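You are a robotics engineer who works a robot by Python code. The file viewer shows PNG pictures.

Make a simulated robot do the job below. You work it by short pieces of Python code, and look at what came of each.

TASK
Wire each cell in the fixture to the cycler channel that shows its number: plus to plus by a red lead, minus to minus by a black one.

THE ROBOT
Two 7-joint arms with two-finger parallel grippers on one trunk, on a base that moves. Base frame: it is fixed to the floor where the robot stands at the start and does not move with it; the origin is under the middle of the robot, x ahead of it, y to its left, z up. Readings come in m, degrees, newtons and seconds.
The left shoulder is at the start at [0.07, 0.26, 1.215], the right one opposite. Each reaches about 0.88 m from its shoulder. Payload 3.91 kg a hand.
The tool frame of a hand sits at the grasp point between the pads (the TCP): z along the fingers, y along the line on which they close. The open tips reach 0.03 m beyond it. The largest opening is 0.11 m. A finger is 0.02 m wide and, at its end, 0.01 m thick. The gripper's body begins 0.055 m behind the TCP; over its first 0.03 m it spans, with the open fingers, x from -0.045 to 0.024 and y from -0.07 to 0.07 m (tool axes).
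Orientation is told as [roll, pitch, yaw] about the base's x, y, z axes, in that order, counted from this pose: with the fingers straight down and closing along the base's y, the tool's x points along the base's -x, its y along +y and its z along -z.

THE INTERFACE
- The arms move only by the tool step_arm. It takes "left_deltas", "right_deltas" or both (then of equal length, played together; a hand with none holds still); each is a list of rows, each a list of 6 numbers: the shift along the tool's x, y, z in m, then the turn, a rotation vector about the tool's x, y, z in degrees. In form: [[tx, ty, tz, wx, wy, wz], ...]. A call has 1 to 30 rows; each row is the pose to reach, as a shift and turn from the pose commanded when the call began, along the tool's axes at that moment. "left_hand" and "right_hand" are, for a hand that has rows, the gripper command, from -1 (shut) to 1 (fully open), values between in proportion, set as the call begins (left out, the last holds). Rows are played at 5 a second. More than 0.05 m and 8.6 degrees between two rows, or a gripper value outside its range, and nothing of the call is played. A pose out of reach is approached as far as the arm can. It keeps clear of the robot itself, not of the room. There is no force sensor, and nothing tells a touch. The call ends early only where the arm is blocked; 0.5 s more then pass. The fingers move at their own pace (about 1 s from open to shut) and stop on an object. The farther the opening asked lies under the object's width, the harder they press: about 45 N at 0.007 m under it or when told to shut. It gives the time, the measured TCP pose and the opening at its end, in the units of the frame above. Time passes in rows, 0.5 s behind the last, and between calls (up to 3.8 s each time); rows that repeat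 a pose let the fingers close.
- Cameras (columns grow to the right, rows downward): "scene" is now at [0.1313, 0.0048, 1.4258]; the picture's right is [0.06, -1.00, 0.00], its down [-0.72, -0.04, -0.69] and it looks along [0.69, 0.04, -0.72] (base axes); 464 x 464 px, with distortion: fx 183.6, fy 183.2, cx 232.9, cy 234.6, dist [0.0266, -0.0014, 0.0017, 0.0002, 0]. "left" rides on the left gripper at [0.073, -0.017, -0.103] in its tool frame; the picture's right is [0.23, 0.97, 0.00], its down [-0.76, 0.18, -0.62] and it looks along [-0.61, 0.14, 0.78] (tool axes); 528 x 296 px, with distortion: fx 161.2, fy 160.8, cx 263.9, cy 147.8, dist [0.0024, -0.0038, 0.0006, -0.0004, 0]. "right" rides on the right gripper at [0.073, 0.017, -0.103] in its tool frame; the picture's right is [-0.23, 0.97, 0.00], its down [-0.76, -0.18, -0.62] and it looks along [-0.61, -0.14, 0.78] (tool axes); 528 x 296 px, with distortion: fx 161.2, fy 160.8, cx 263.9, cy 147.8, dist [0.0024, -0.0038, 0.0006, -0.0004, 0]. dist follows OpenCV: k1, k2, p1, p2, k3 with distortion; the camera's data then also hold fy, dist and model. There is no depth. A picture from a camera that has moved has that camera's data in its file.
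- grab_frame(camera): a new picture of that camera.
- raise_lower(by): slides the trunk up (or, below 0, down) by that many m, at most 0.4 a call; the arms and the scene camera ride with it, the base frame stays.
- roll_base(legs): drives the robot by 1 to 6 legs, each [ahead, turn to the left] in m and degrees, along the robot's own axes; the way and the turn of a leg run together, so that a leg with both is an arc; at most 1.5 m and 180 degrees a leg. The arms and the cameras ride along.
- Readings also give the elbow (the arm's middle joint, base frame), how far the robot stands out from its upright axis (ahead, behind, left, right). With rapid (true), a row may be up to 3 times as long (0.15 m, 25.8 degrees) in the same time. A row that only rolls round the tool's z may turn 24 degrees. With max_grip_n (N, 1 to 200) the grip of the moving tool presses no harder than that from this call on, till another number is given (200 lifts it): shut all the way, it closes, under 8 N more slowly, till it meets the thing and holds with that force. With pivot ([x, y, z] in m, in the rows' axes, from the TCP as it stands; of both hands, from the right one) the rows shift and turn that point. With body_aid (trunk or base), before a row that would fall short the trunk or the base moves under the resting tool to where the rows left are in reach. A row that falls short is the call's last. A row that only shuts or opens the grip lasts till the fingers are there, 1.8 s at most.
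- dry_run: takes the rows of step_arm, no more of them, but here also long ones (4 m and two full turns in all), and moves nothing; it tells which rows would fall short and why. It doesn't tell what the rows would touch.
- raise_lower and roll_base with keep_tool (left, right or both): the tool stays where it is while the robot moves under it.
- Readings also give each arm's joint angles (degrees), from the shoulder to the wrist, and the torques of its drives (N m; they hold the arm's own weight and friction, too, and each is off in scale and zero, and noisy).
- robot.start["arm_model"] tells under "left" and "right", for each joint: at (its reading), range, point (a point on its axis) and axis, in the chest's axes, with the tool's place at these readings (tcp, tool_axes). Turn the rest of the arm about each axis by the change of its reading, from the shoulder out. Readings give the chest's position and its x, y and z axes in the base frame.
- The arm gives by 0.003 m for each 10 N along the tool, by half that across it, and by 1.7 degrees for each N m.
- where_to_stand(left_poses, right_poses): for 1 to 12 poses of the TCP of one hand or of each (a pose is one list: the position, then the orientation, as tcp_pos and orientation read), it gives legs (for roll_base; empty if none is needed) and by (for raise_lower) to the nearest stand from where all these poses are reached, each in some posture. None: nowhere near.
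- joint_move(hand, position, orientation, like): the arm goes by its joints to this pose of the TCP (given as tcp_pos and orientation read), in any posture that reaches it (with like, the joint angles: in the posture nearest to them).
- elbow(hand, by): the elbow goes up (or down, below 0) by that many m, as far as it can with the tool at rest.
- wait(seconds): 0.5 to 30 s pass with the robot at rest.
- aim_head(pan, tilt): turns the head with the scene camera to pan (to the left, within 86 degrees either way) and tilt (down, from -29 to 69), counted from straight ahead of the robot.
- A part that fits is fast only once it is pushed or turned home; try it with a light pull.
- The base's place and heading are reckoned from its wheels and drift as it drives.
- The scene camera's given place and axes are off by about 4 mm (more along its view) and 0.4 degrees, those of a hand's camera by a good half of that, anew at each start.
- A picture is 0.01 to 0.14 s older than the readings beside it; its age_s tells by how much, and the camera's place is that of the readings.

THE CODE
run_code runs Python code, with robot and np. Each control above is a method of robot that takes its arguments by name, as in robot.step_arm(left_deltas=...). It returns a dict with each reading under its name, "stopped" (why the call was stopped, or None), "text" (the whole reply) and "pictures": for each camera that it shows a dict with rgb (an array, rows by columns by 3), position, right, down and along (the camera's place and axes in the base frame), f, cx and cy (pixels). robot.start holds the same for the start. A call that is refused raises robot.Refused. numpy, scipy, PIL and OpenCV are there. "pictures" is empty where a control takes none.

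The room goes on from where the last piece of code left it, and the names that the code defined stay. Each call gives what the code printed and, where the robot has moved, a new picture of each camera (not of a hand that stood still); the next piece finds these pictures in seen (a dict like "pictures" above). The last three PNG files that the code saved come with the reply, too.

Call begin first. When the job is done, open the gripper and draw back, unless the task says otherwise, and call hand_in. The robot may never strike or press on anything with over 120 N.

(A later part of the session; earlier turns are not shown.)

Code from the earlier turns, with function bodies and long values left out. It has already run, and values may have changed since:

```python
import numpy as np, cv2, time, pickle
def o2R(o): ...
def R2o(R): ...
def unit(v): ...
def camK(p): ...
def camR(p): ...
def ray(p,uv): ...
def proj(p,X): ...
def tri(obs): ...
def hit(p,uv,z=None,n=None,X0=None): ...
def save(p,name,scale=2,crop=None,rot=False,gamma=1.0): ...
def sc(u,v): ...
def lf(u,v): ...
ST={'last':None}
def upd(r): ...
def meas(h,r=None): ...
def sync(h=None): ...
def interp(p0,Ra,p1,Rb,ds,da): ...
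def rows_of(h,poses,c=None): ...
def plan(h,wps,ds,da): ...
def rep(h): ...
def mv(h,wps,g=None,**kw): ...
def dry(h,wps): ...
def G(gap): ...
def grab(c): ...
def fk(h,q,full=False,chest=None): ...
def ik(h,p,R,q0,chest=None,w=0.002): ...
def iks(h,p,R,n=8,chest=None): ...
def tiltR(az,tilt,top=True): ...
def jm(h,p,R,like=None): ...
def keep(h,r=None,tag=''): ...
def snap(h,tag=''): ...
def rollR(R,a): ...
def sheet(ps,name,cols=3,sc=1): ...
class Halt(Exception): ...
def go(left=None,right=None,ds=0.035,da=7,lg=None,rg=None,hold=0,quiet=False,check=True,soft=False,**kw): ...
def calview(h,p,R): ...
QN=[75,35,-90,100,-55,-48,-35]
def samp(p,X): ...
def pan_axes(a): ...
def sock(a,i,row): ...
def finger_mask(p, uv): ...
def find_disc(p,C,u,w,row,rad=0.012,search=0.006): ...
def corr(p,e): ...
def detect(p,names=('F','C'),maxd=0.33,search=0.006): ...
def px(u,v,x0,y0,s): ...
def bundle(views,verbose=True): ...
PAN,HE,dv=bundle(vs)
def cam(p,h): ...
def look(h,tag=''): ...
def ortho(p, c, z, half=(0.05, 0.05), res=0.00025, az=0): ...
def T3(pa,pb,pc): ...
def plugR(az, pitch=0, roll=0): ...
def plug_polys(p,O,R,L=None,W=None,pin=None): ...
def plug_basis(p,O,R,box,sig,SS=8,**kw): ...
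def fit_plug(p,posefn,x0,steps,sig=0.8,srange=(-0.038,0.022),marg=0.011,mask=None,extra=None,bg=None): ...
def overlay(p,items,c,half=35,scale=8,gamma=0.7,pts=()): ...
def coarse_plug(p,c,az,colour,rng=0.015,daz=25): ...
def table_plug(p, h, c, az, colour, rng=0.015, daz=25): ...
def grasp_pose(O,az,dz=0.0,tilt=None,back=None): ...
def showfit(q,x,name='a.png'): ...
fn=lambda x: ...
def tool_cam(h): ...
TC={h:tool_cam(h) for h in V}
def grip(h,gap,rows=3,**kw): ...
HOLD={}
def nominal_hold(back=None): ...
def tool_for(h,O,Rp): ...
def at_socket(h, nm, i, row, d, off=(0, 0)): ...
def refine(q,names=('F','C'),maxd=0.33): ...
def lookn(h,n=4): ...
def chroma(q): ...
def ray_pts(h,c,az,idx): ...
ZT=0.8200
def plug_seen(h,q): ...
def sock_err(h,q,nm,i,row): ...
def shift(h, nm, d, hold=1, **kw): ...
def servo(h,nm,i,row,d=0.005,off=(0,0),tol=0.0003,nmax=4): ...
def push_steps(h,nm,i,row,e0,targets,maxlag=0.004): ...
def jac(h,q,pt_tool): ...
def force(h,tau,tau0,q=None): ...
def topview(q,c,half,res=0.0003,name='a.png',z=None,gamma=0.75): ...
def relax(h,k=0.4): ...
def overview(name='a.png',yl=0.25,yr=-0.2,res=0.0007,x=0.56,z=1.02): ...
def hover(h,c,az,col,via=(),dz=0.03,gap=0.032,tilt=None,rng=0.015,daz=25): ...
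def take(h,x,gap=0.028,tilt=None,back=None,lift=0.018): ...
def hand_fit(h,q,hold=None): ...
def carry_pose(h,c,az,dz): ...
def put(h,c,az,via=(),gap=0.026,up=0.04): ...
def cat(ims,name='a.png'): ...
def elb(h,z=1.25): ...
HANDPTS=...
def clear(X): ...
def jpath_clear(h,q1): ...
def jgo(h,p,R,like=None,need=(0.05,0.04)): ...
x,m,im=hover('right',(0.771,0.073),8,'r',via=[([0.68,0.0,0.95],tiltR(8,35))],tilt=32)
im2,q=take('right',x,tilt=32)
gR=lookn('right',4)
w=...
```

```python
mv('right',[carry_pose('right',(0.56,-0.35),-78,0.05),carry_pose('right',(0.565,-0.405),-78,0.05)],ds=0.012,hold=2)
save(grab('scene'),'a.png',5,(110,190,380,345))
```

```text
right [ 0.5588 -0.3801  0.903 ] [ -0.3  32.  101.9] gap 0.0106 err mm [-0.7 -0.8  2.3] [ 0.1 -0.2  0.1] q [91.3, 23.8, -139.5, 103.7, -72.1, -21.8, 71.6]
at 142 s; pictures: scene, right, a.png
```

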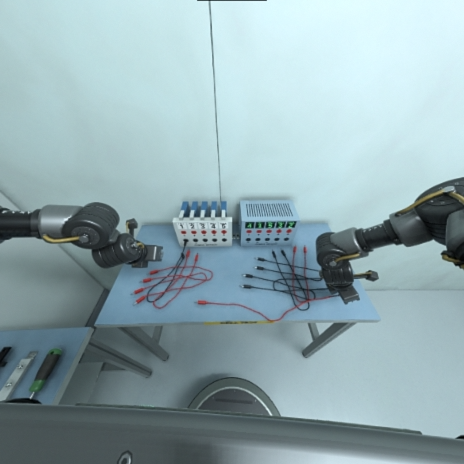

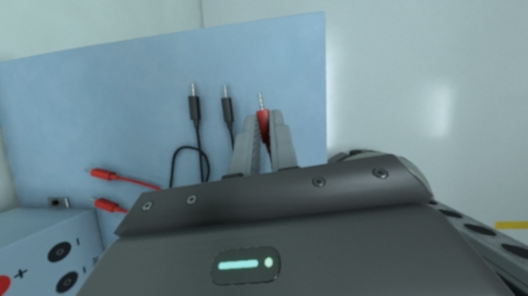

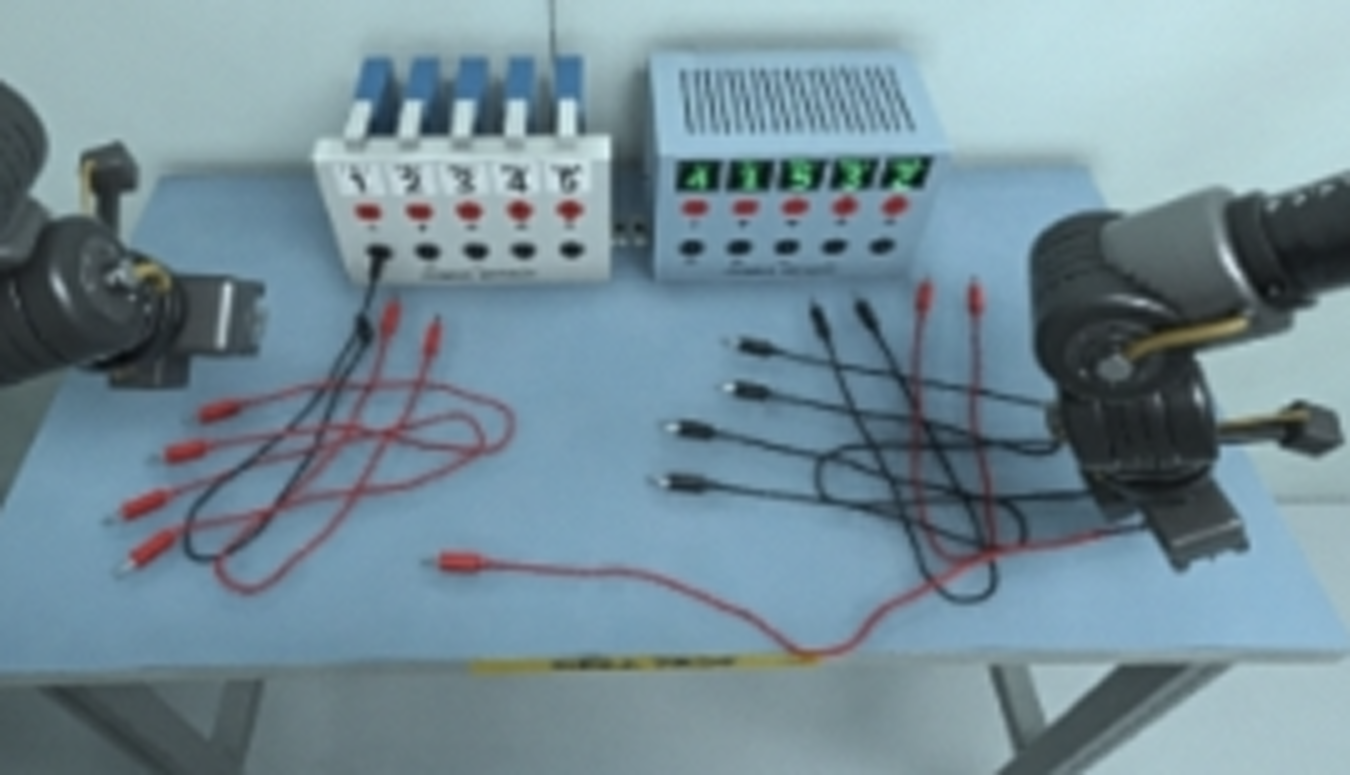

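```python
put('right',(0.565,-0.43),-80,via=[carry_pose('right',(0.57,-0.43),-80,0.04)])
mv('right',[([0.58,-0.35,0.99],tiltR(-45,32)),([0.58,-0.25,1.02],tiltR(0,33))])
a,b=overview()
```

```text
right [ 0.5804 -0.2492  1.0193] [   0.5   32.9 -179.6] gap 0.0256 err mm [ 0.4  0.8 -0.7] [-0.4  0.1  0.1] q [99.7, 34.6, -123.5, 130.6, -64.1, -44.3, 1.1]
at 150 s; pictures: scene, right, left, a.png
```

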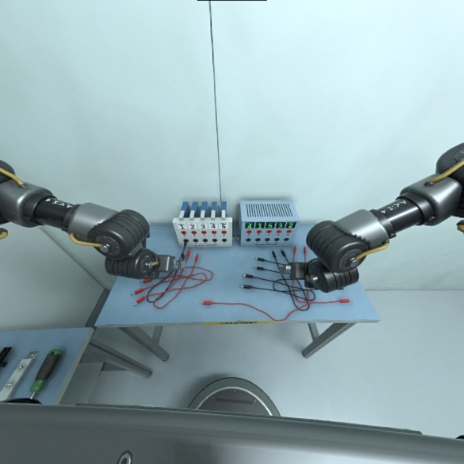

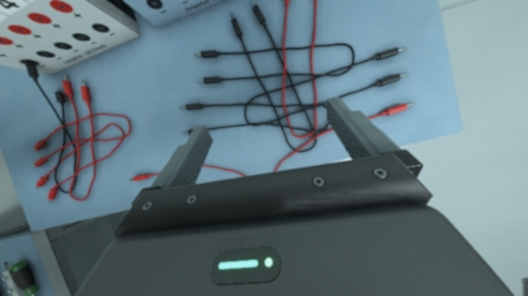

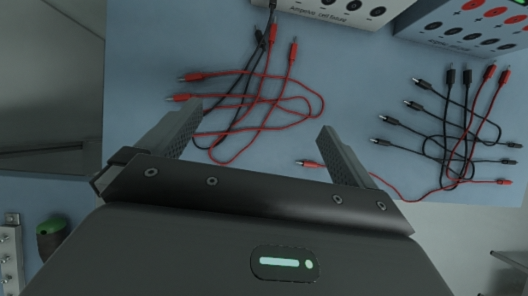

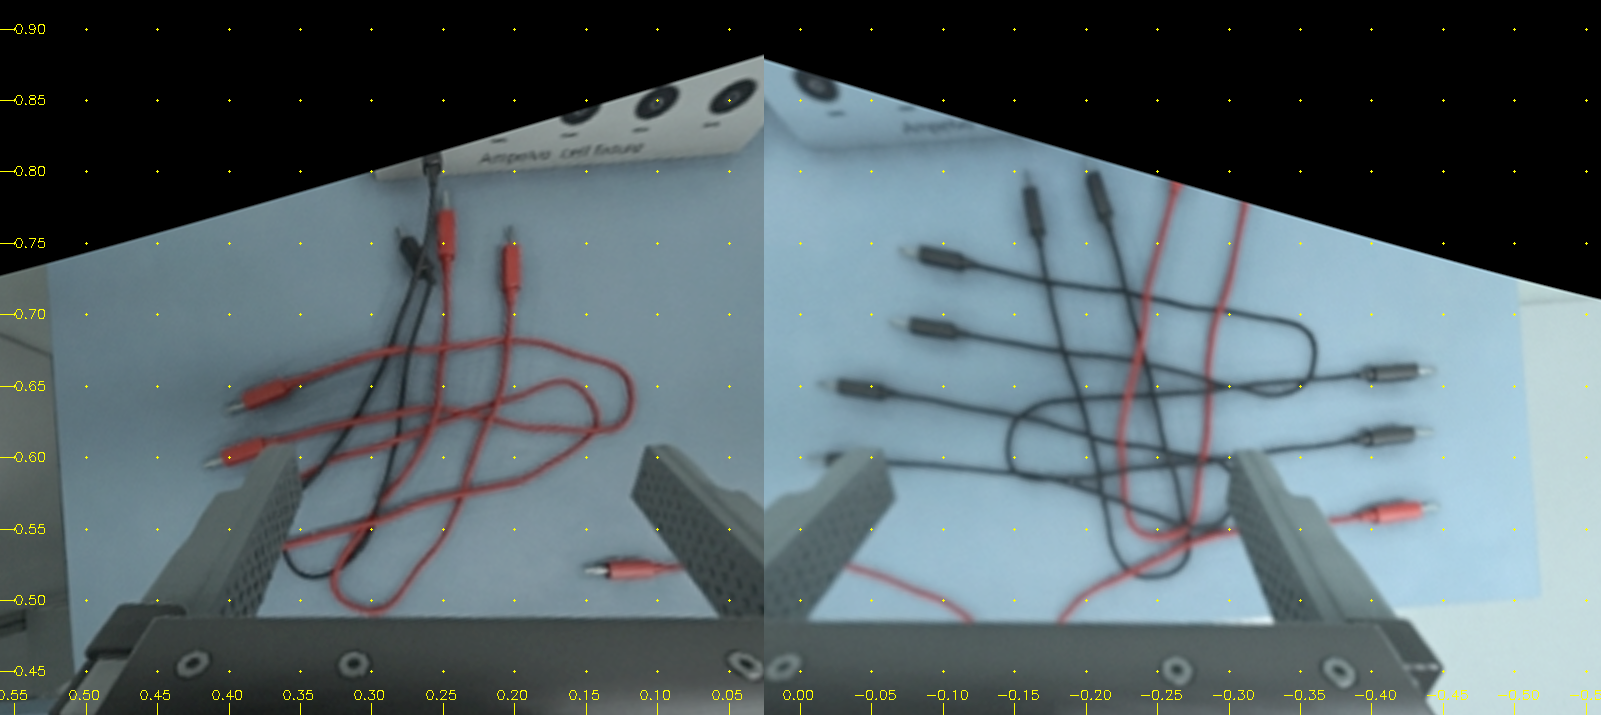

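```python
mv('left',[([0.665,0.25,0.885],tiltR(0,30))],hold=2); a=lookn('left',3)
mv('left',[([0.585,0.27,0.885],tiltR(0,30))],hold=2); b=lookn('left',3)
topview(a,(0.70,0.24),(0.12,0.085),0.0002,'a.png',z=ZT+0.003);topview(b,(0.61,0.26),(0.13,0.085),0.0002,'b.png',z=ZT+0.003);
```

```text
left [0.6617 0.2516 0.885 ] [  0.   29.9 180. ] gap 0.1093 err mm [-3.3  1.6  0. ] [ 0.   0.1 -0. ] q [78.8, 34.9, -116.6, 98.4, -40.7, -39.2, -36.3]
left [0.5848 0.2694 0.8846] [  0.   29.9 180. ] gap 0.1093 err mm [-0.2 -0.6 -0.4] [ 0.   0.1 -0. ] q [76.7, 41.9, -118.0, 113.5, -41.6, -49.9, -33.1]
at 153 s; pictures: scene, left, a.png, b.png
```

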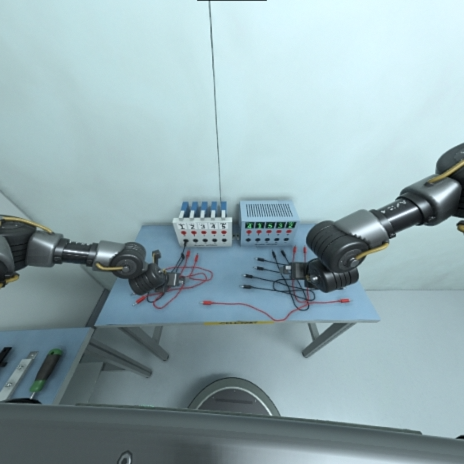

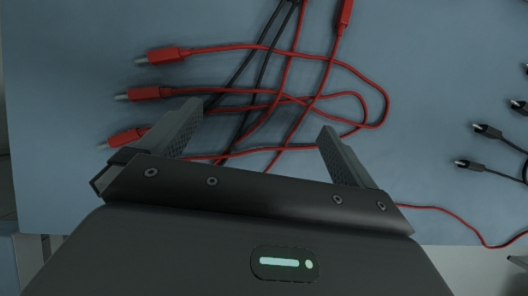

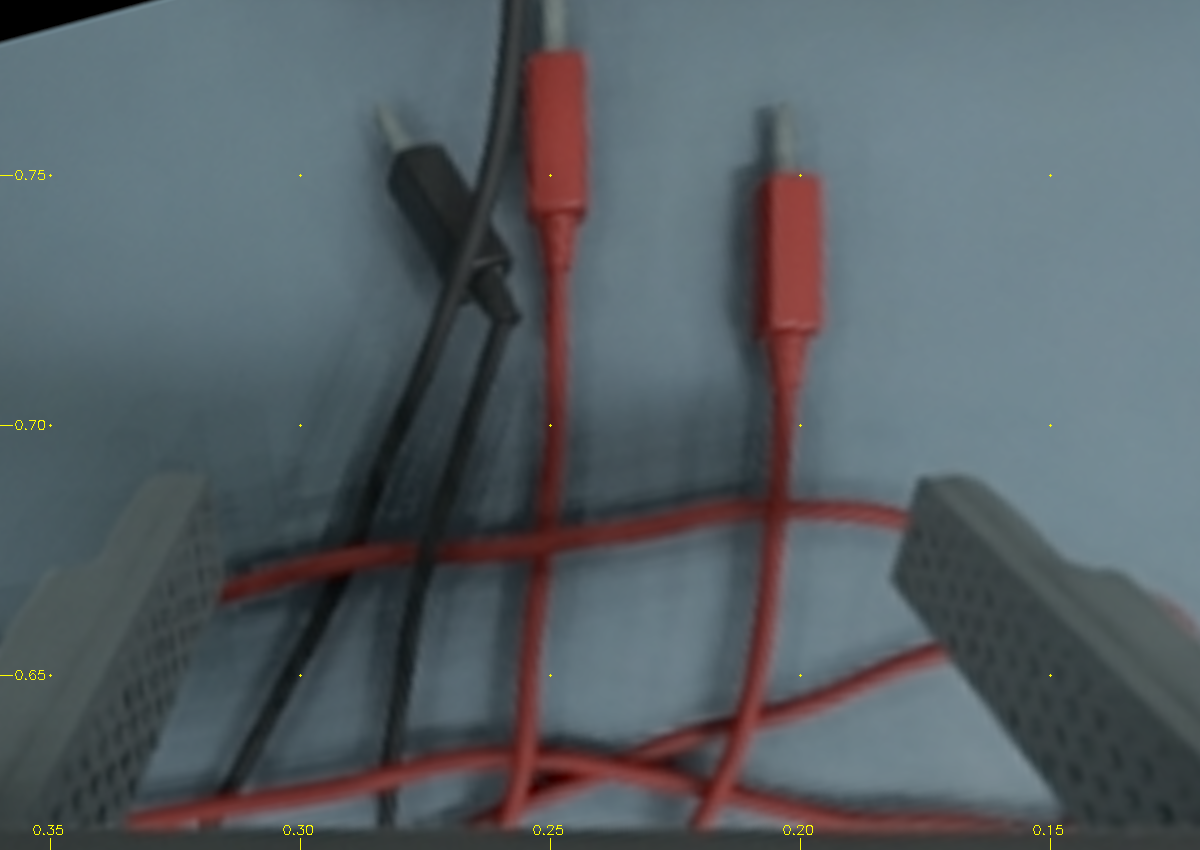

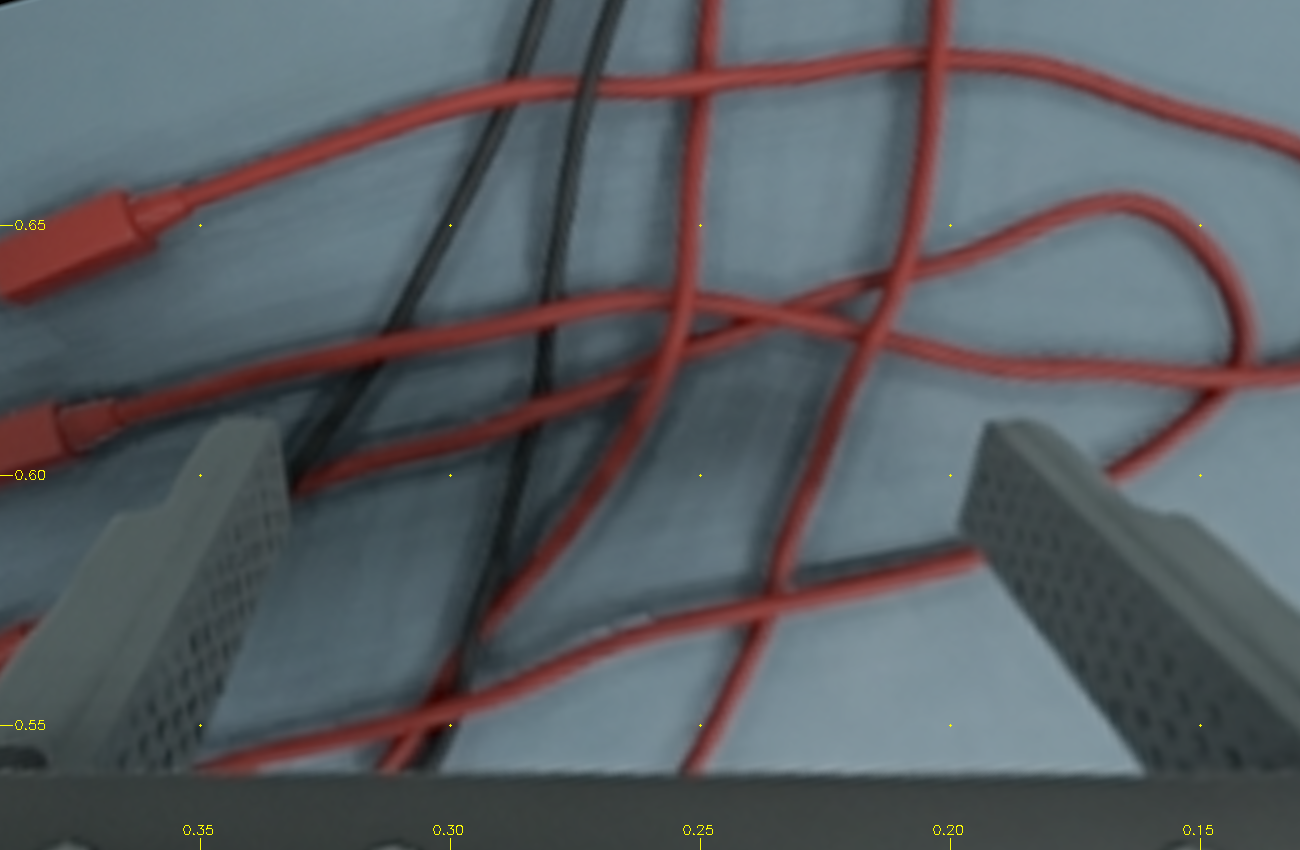

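```python
mv('left',[([0.68,0.21,0.90],tiltR(0,40))],g=G(0.032),quiet=True)
x,m,im=hover('left',(0.749,0.203),4,'r')
assert m>0.75
im2,q=take('left',x); cat([im,im2])
w=[carry_pose('left',(0.70,0.21),5,0.06),carry_pose('left',(0.66,0.27),15,0.085),carry_pose('left',(0.68,0.38),30,0.07),carry_pose('left',(0.72,0.44),30,0.03)]
mv('left',w,ds=0.02)
save(grab('scene'),'b.png',7,(110,215,250,325))
```

```text
plug at [ 0.746   0.2044 -2.0071] res 6.9 match 0.93
gap 0.0106 0.0106 touch mm 1.0 1.0 in hand (along, left) mm [1.5 0.3] res 4.3
left [0.6899 0.4212 0.8778] [   0.2   45.1 -150.2] gap 0.0106 err mm [-0.1 -0.6 -0.5] [-0.1 -0.2 -0.3] q [72.1, 45.8, -114.5, 90.0, -31.1, -54.2, -30.0]
at 164 s; pictures: scene, left, a.png, b.png
```

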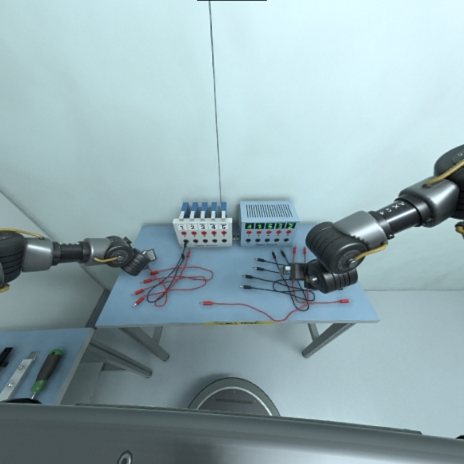

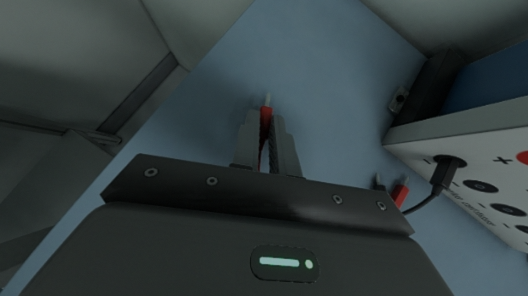

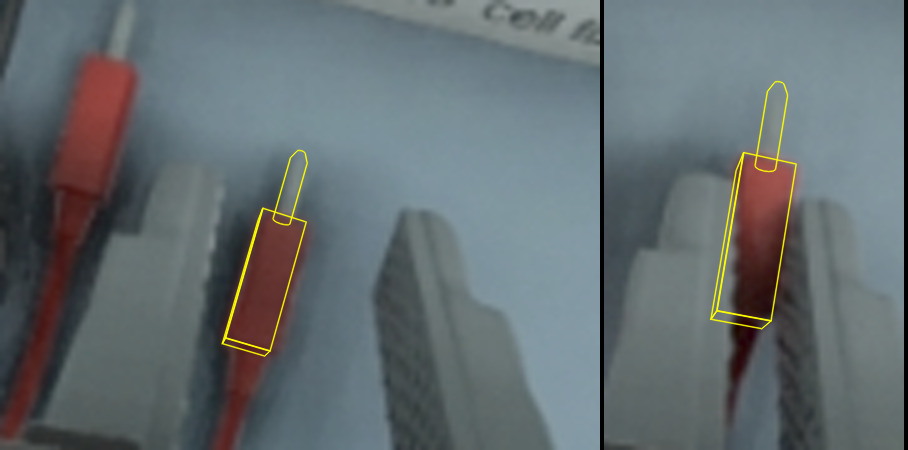

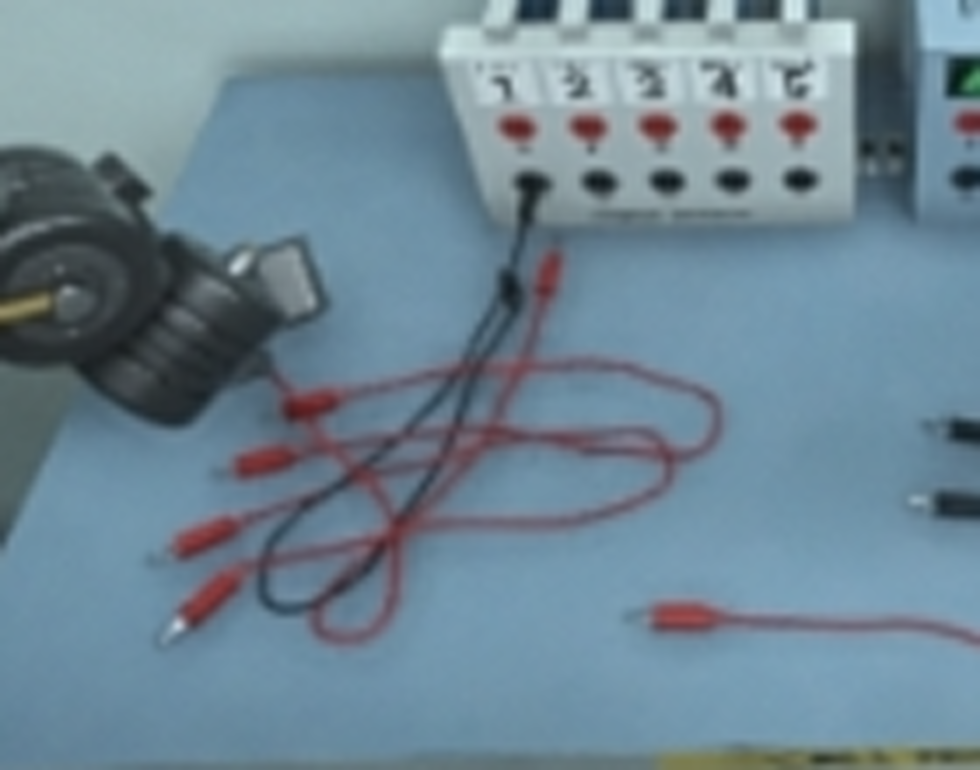

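```python
put('left',(0.735,0.40),25,via=[carry_pose('left',(0.735,0.40),25,0.03)])
mv('left',[([0.68,0.33,0.92],tiltR(10,35)),([0.665,0.27,0.90],tiltR(0,30))],g=1,hold=2); relax('left'); a=lookn('left',2)
topview(a,(0.70,0.29),(0.14,0.10),0.00025,'a.png',z=ZT+0.003);
```

```text
left [0.6639 0.2698 0.8992] [  0.1  30.3 179.7] gap 0.1097 err mm [-1.1 -0.2 -0.8] [-0.1 -0.3 -0.4] q [78.0, 38.8, -113.0, 99.6, -41.5, -39.1, -40.2]
at 170 s; pictures: scene, left, a.png
```

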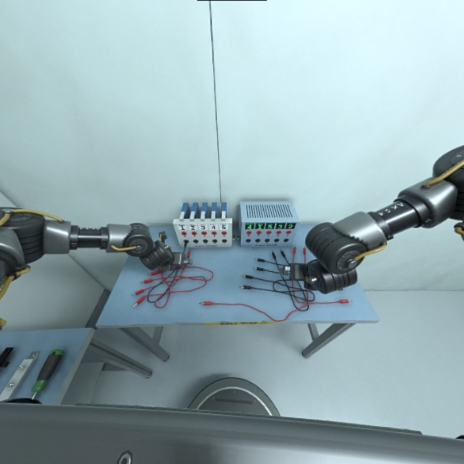

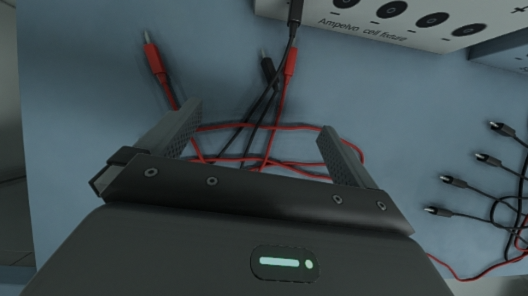

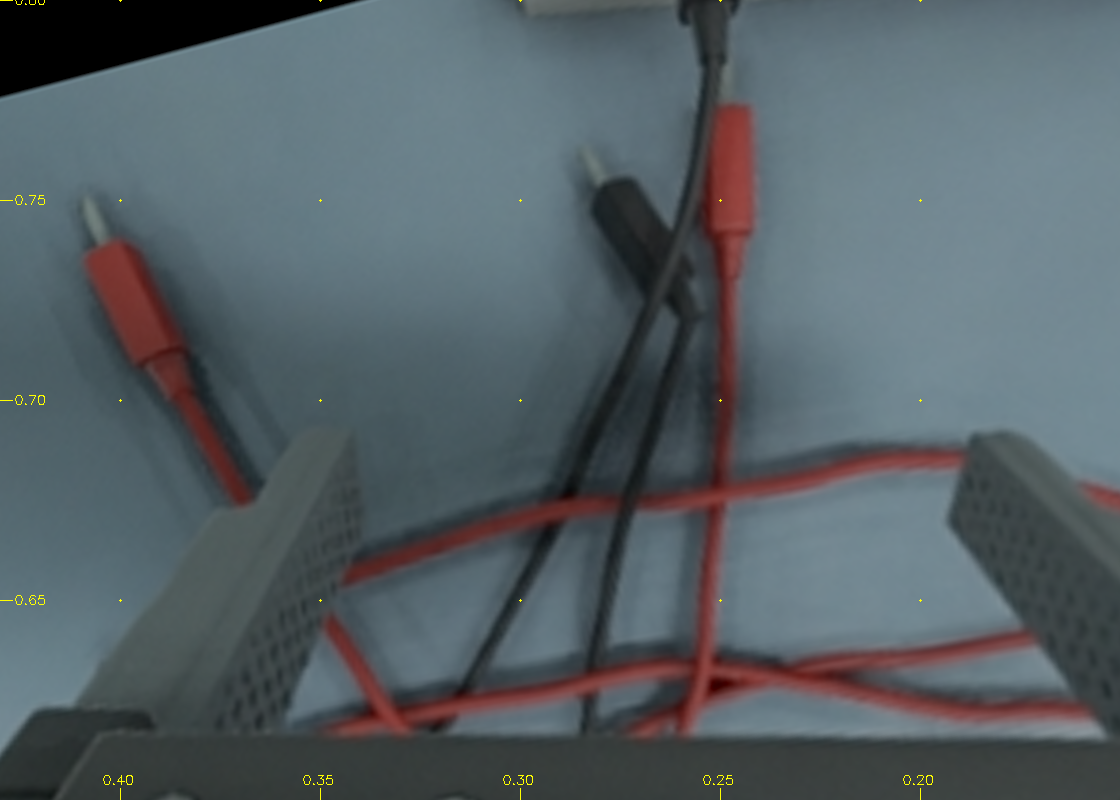

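```python
def cable_pose(c,az,dz,tilt=5):
    R=tiltR(az,tilt); return np.array([c[0],c[1],ZT+dz+0.01*np.sin(np.radians(tilt))])-R@np.array([0,0,0.03]),R
cp=(0.655,0.2765);caz=-10
mv('left',[cable_pose(cp,caz,0.045),cable_pose(cp,caz,0.018)],g=G(0.011),hold=3); relax('left')
a=look('left'); topview(a,(0.66,0.277),(0.06,0.05),0.00015,'a.png',z=ZT+0.003);
```

```text
left [0.6528 0.2763 0.8693] [ -0.1   5.1 170.2] gap 0.0112 err mm [ 0.4 -0.7  0.5] [ 0.1 -0.1  0.2] q [79.3, 30.7, -113.4, 80.5, -56.4, -7.9, -49.6]
at 172 s; pictures: scene, left, a.png
```

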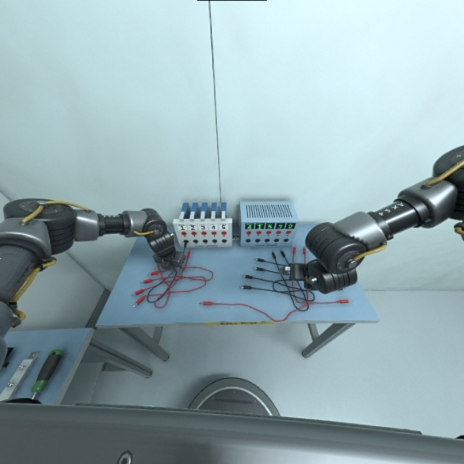

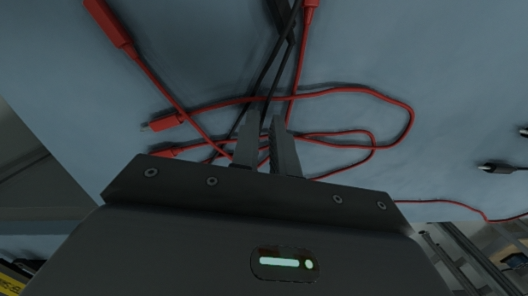

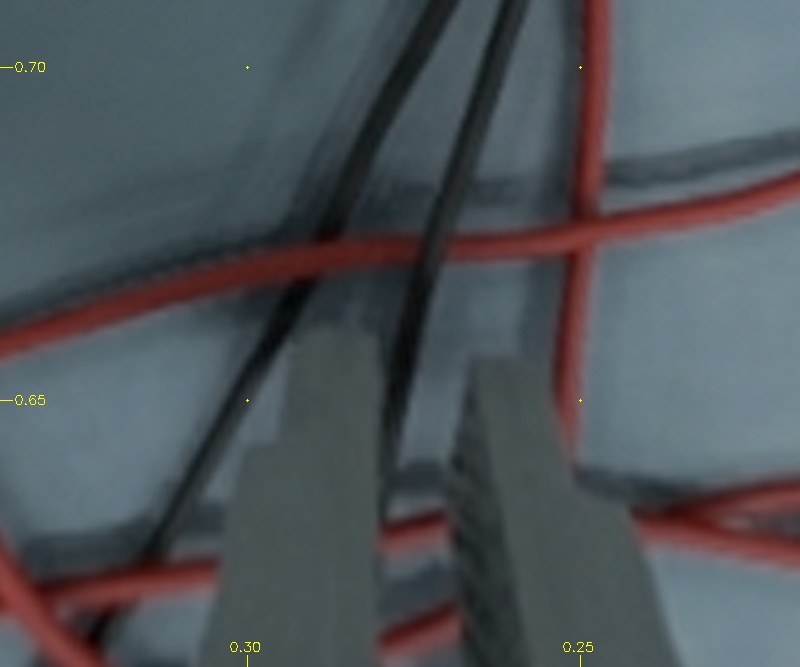

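```python
cp=(0.656,0.2768)
mv('left',[cable_pose(cp,caz,0.001)],ds=0.006,hold=1)
print(grip('left',0.0005,4)); a=look('left')
mv('left',[cable_pose((0.655,0.275),caz,0.04)],ds=0.008,hold=2); b=look('left')
cat([overlay(q,[],(264,85),half=(90,85),scale=4) for q in (a,b)]); save(grab('scene'),'b.png',7,(110,215,250,325))
```

```text
left [0.6534 0.2764 0.8524] [ -0.2   5.1 170.2] gap 0.0112 err mm [-0.  -0.9  0.6] [ 0.2 -0.1  0.2] q [77.5, 29.9, -113.7, 78.0, -54.6, -8.1, -51.1]
0.0026
left [0.6538 0.2772 0.8902] [  0.3   4.9 169.8] gap 0.0026 err mm [ 1.4  1.7 -0.6] [-0.3  0.2 -0.2] q [82.5, 31.5, -114.2, 83.3, -57.5, -6.4, -48.1]
at 176 s; pictures: scene, left, a.png, b.png
```

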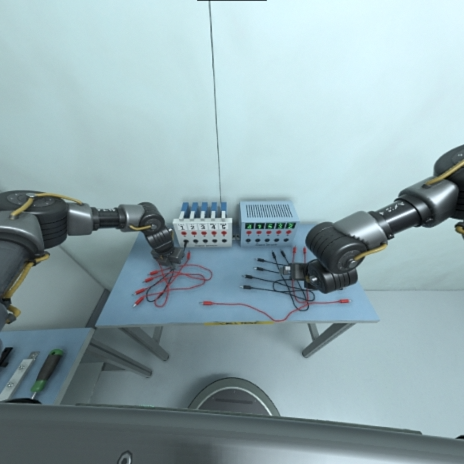

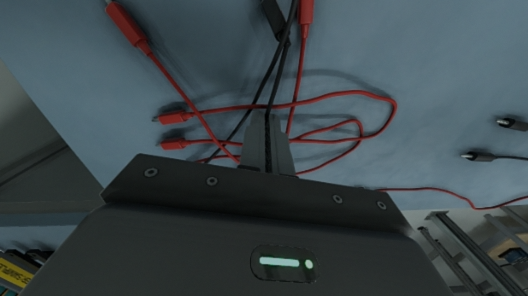

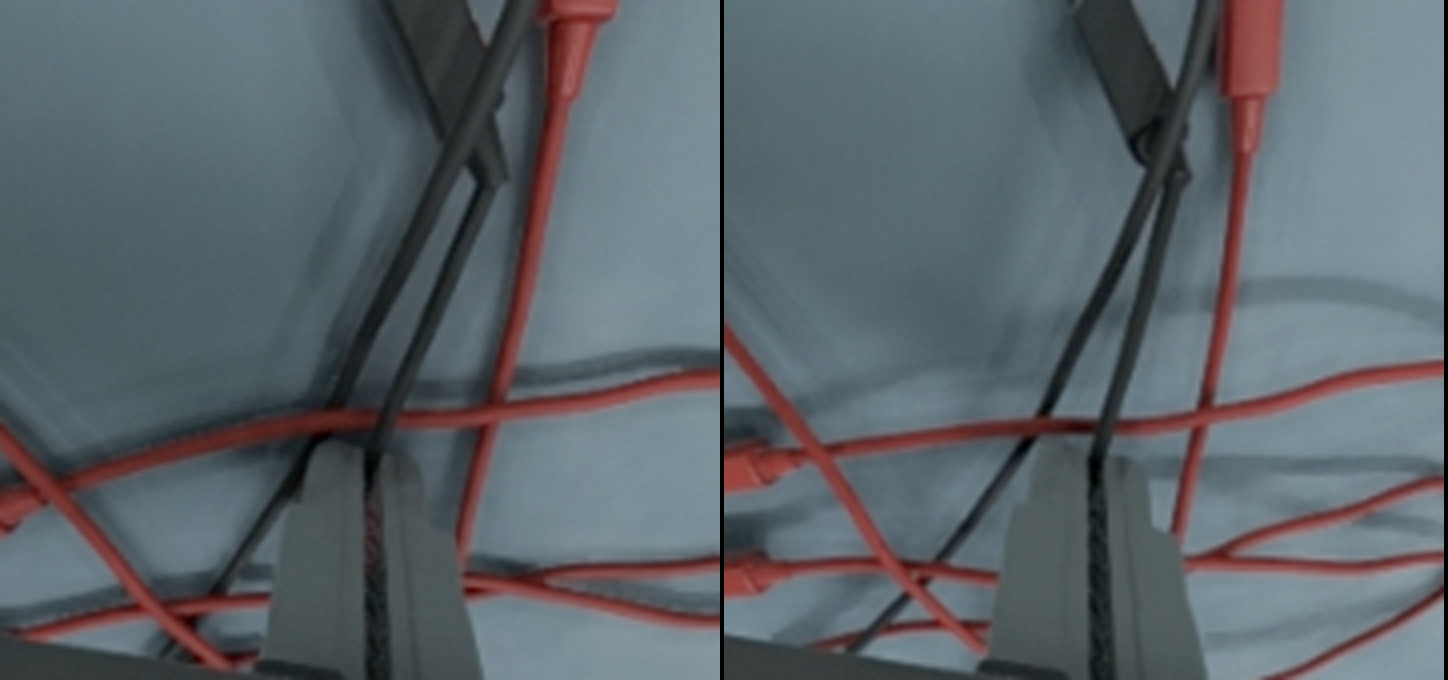

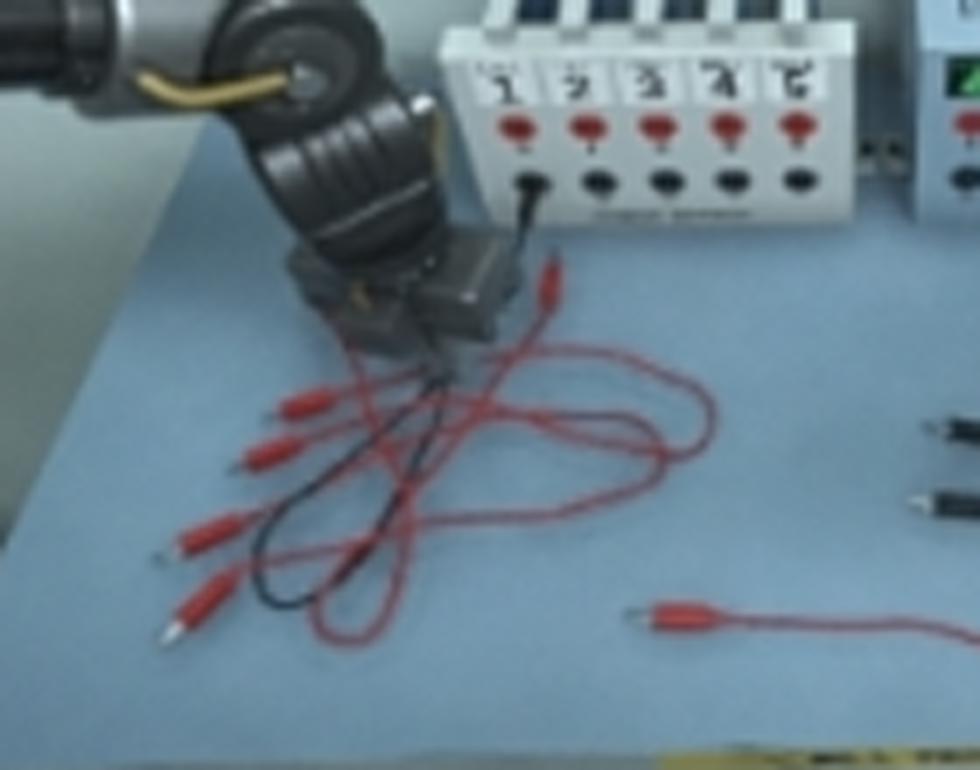

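```python
mv('left',[cable_pose((0.638,0.262),-15,0.048),cable_pose((0.645,0.21),-20,0.06)],ds=0.012,hold=1); a=look('left')
mv('left',[cable_pose((0.685,0.14),-20,0.055)],ds=0.015,hold=1); b=look('left')
cat([overlay(q,[],(264,85),half=(110,85),scale=3) for q in (a,b)]); save(grab('scene'),'b.png',7,(110,215,250,325))
```

```text
left [0.6436 0.2114 0.9092] [  0.2   5.  159.8] gap 0.0026 err mm [ 1.1  0.5 -1.6] [-0.2  0.1 -0.2] q [84.2, 25.8, -113.0, 87.6, -60.4, -7.5, -48.6]
left [0.6829 0.142  0.9059] [  0.3   5.1 159.9] gap 0.0026 err mm [0.4 1.1 0.1] [-0.3  0.  -0.1] q [83.0, 13.4, -112.0, 72.1, -61.5, -2.6, -50.0]
at 181 s; pictures: scene, left, a.png, b.png
```

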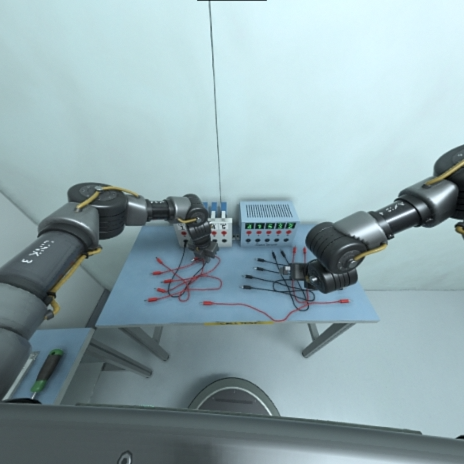

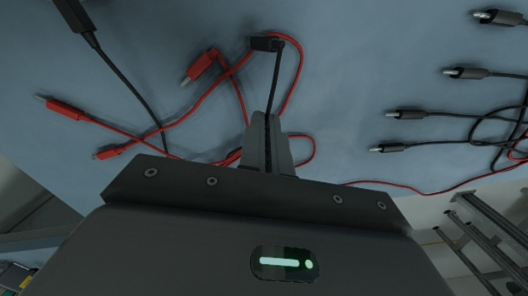

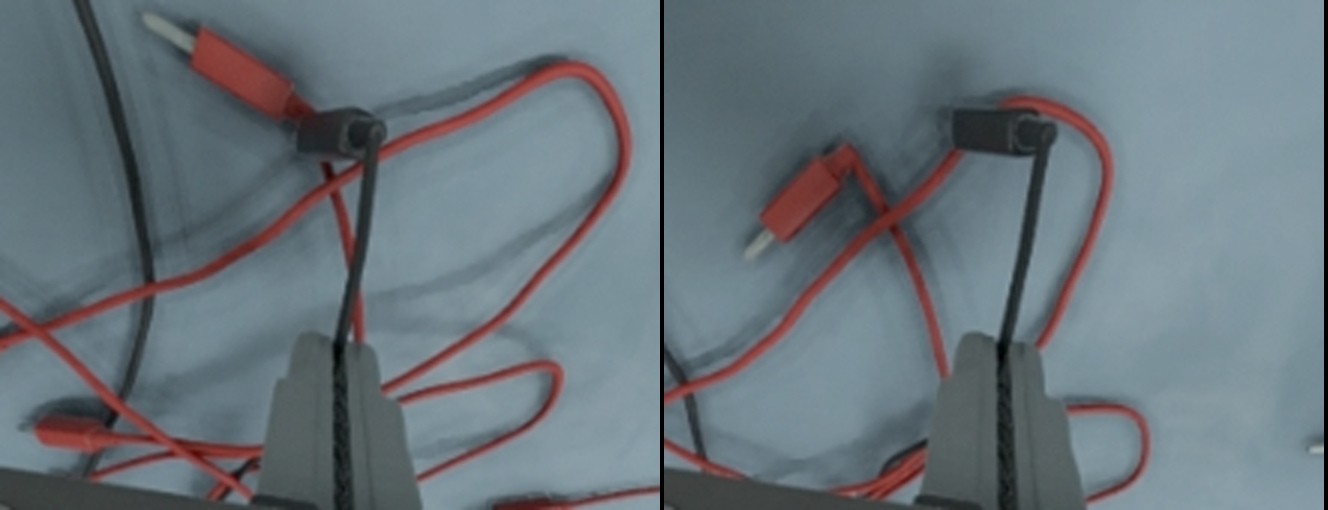

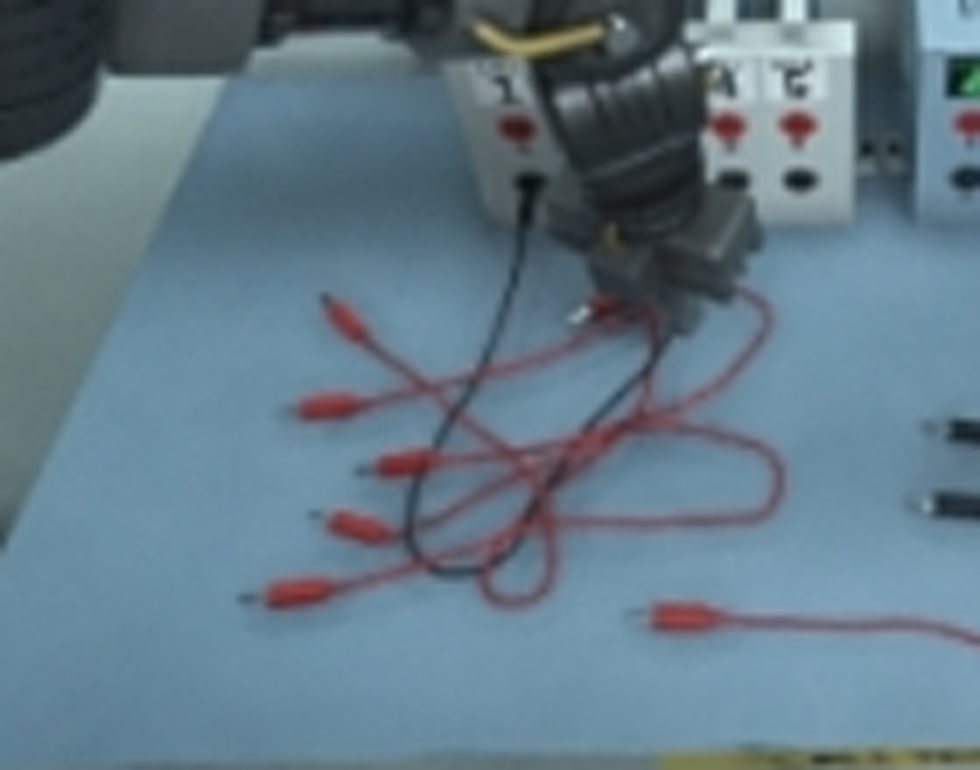

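```python
mv('left',[cable_pose((0.68,0.11),-25,0.075),cable_pose((0.70,0.035),-30,0.075)],ds=0.015,hold=3); a=look('left')
mv('left',[cable_pose((0.70,0.035),-30,0.06),cable_pose((0.68,0.035),-30,0.045),cable_pose((0.66,0.035),-30,0.022),cable_pose((0.655,0.035),-30,0.006)],ds=0.008,hold=1); b=look('left')
cat([overlay(q,[],(264,85),half=(110,85),scale=3) for q in (a,b)]); save(grab('scene'),'b.png',7,(120,215,270,325))
```

```text
left [0.6977 0.0373 0.9258] [  0.5   5.3 150. ] gap 0.0026 err mm [-0.  1.  0.] [-0.6 -0.  -0. ] q [84.1, -2.1, -112.8, 57.1, -63.1, 4.6, -57.8]
left [0.6518 0.0353 0.8572] [  0.5   5.3 150. ] gap 0.0026 err mm [-0.9 -1.   0.4] [-0.6 -0.  -0. ] q [77.0, -0.3, -113.9, 63.2, -58.6, -4.0, -54.3]
at 186 s; pictures: scene, left, a.png, b.png
```

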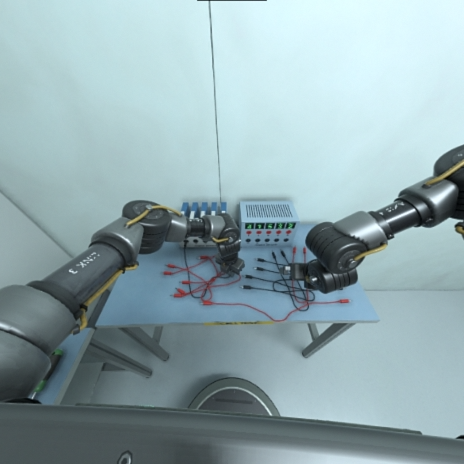

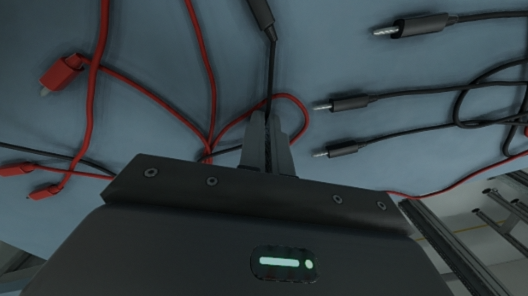

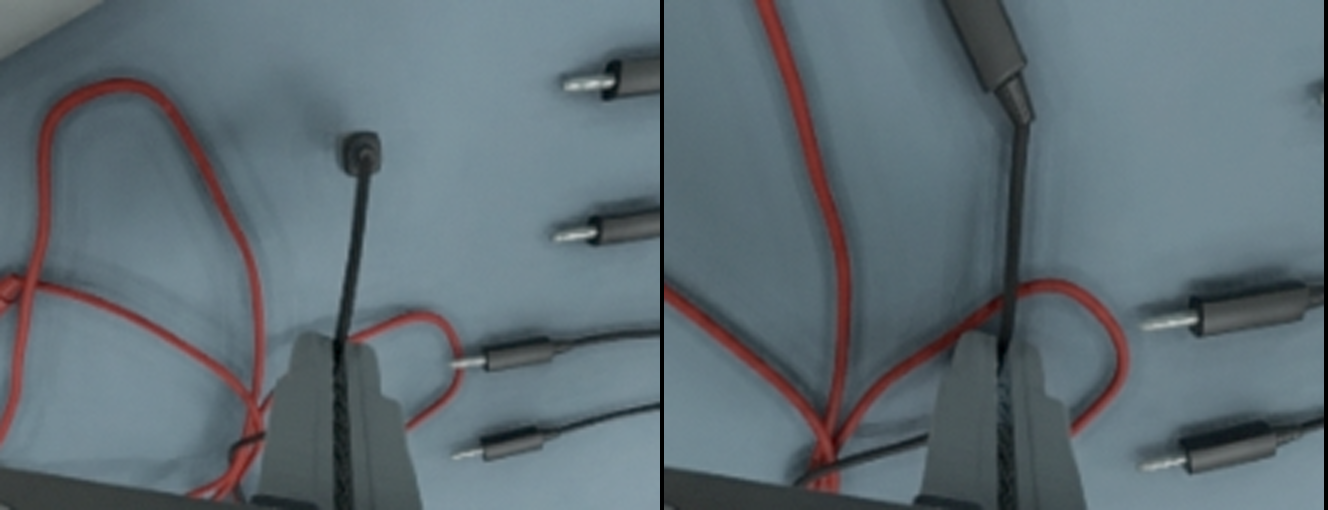

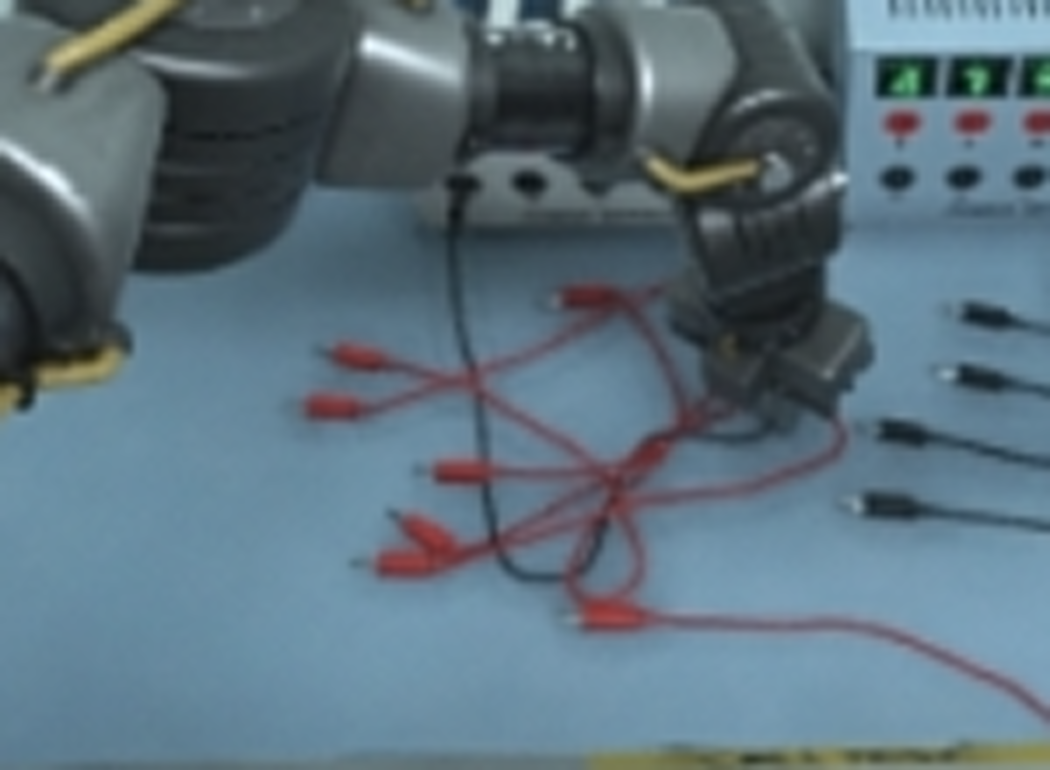

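```python
grip('left',0.012,3)
mv('left',[cable_pose((0.655,0.035),-30,0.07),([0.62,0.12,0.98],tiltR(-10,25))],quiet=True)
a,b=overview(yl=0.2,yr=-0.25,x=0.58,z=1.0)
topview(a,(0.65,0.16),(0.24,0.19),0.0004,'b.png');
```

```text
at 191 s; pictures: scene, right, left, a.png, b.png
```

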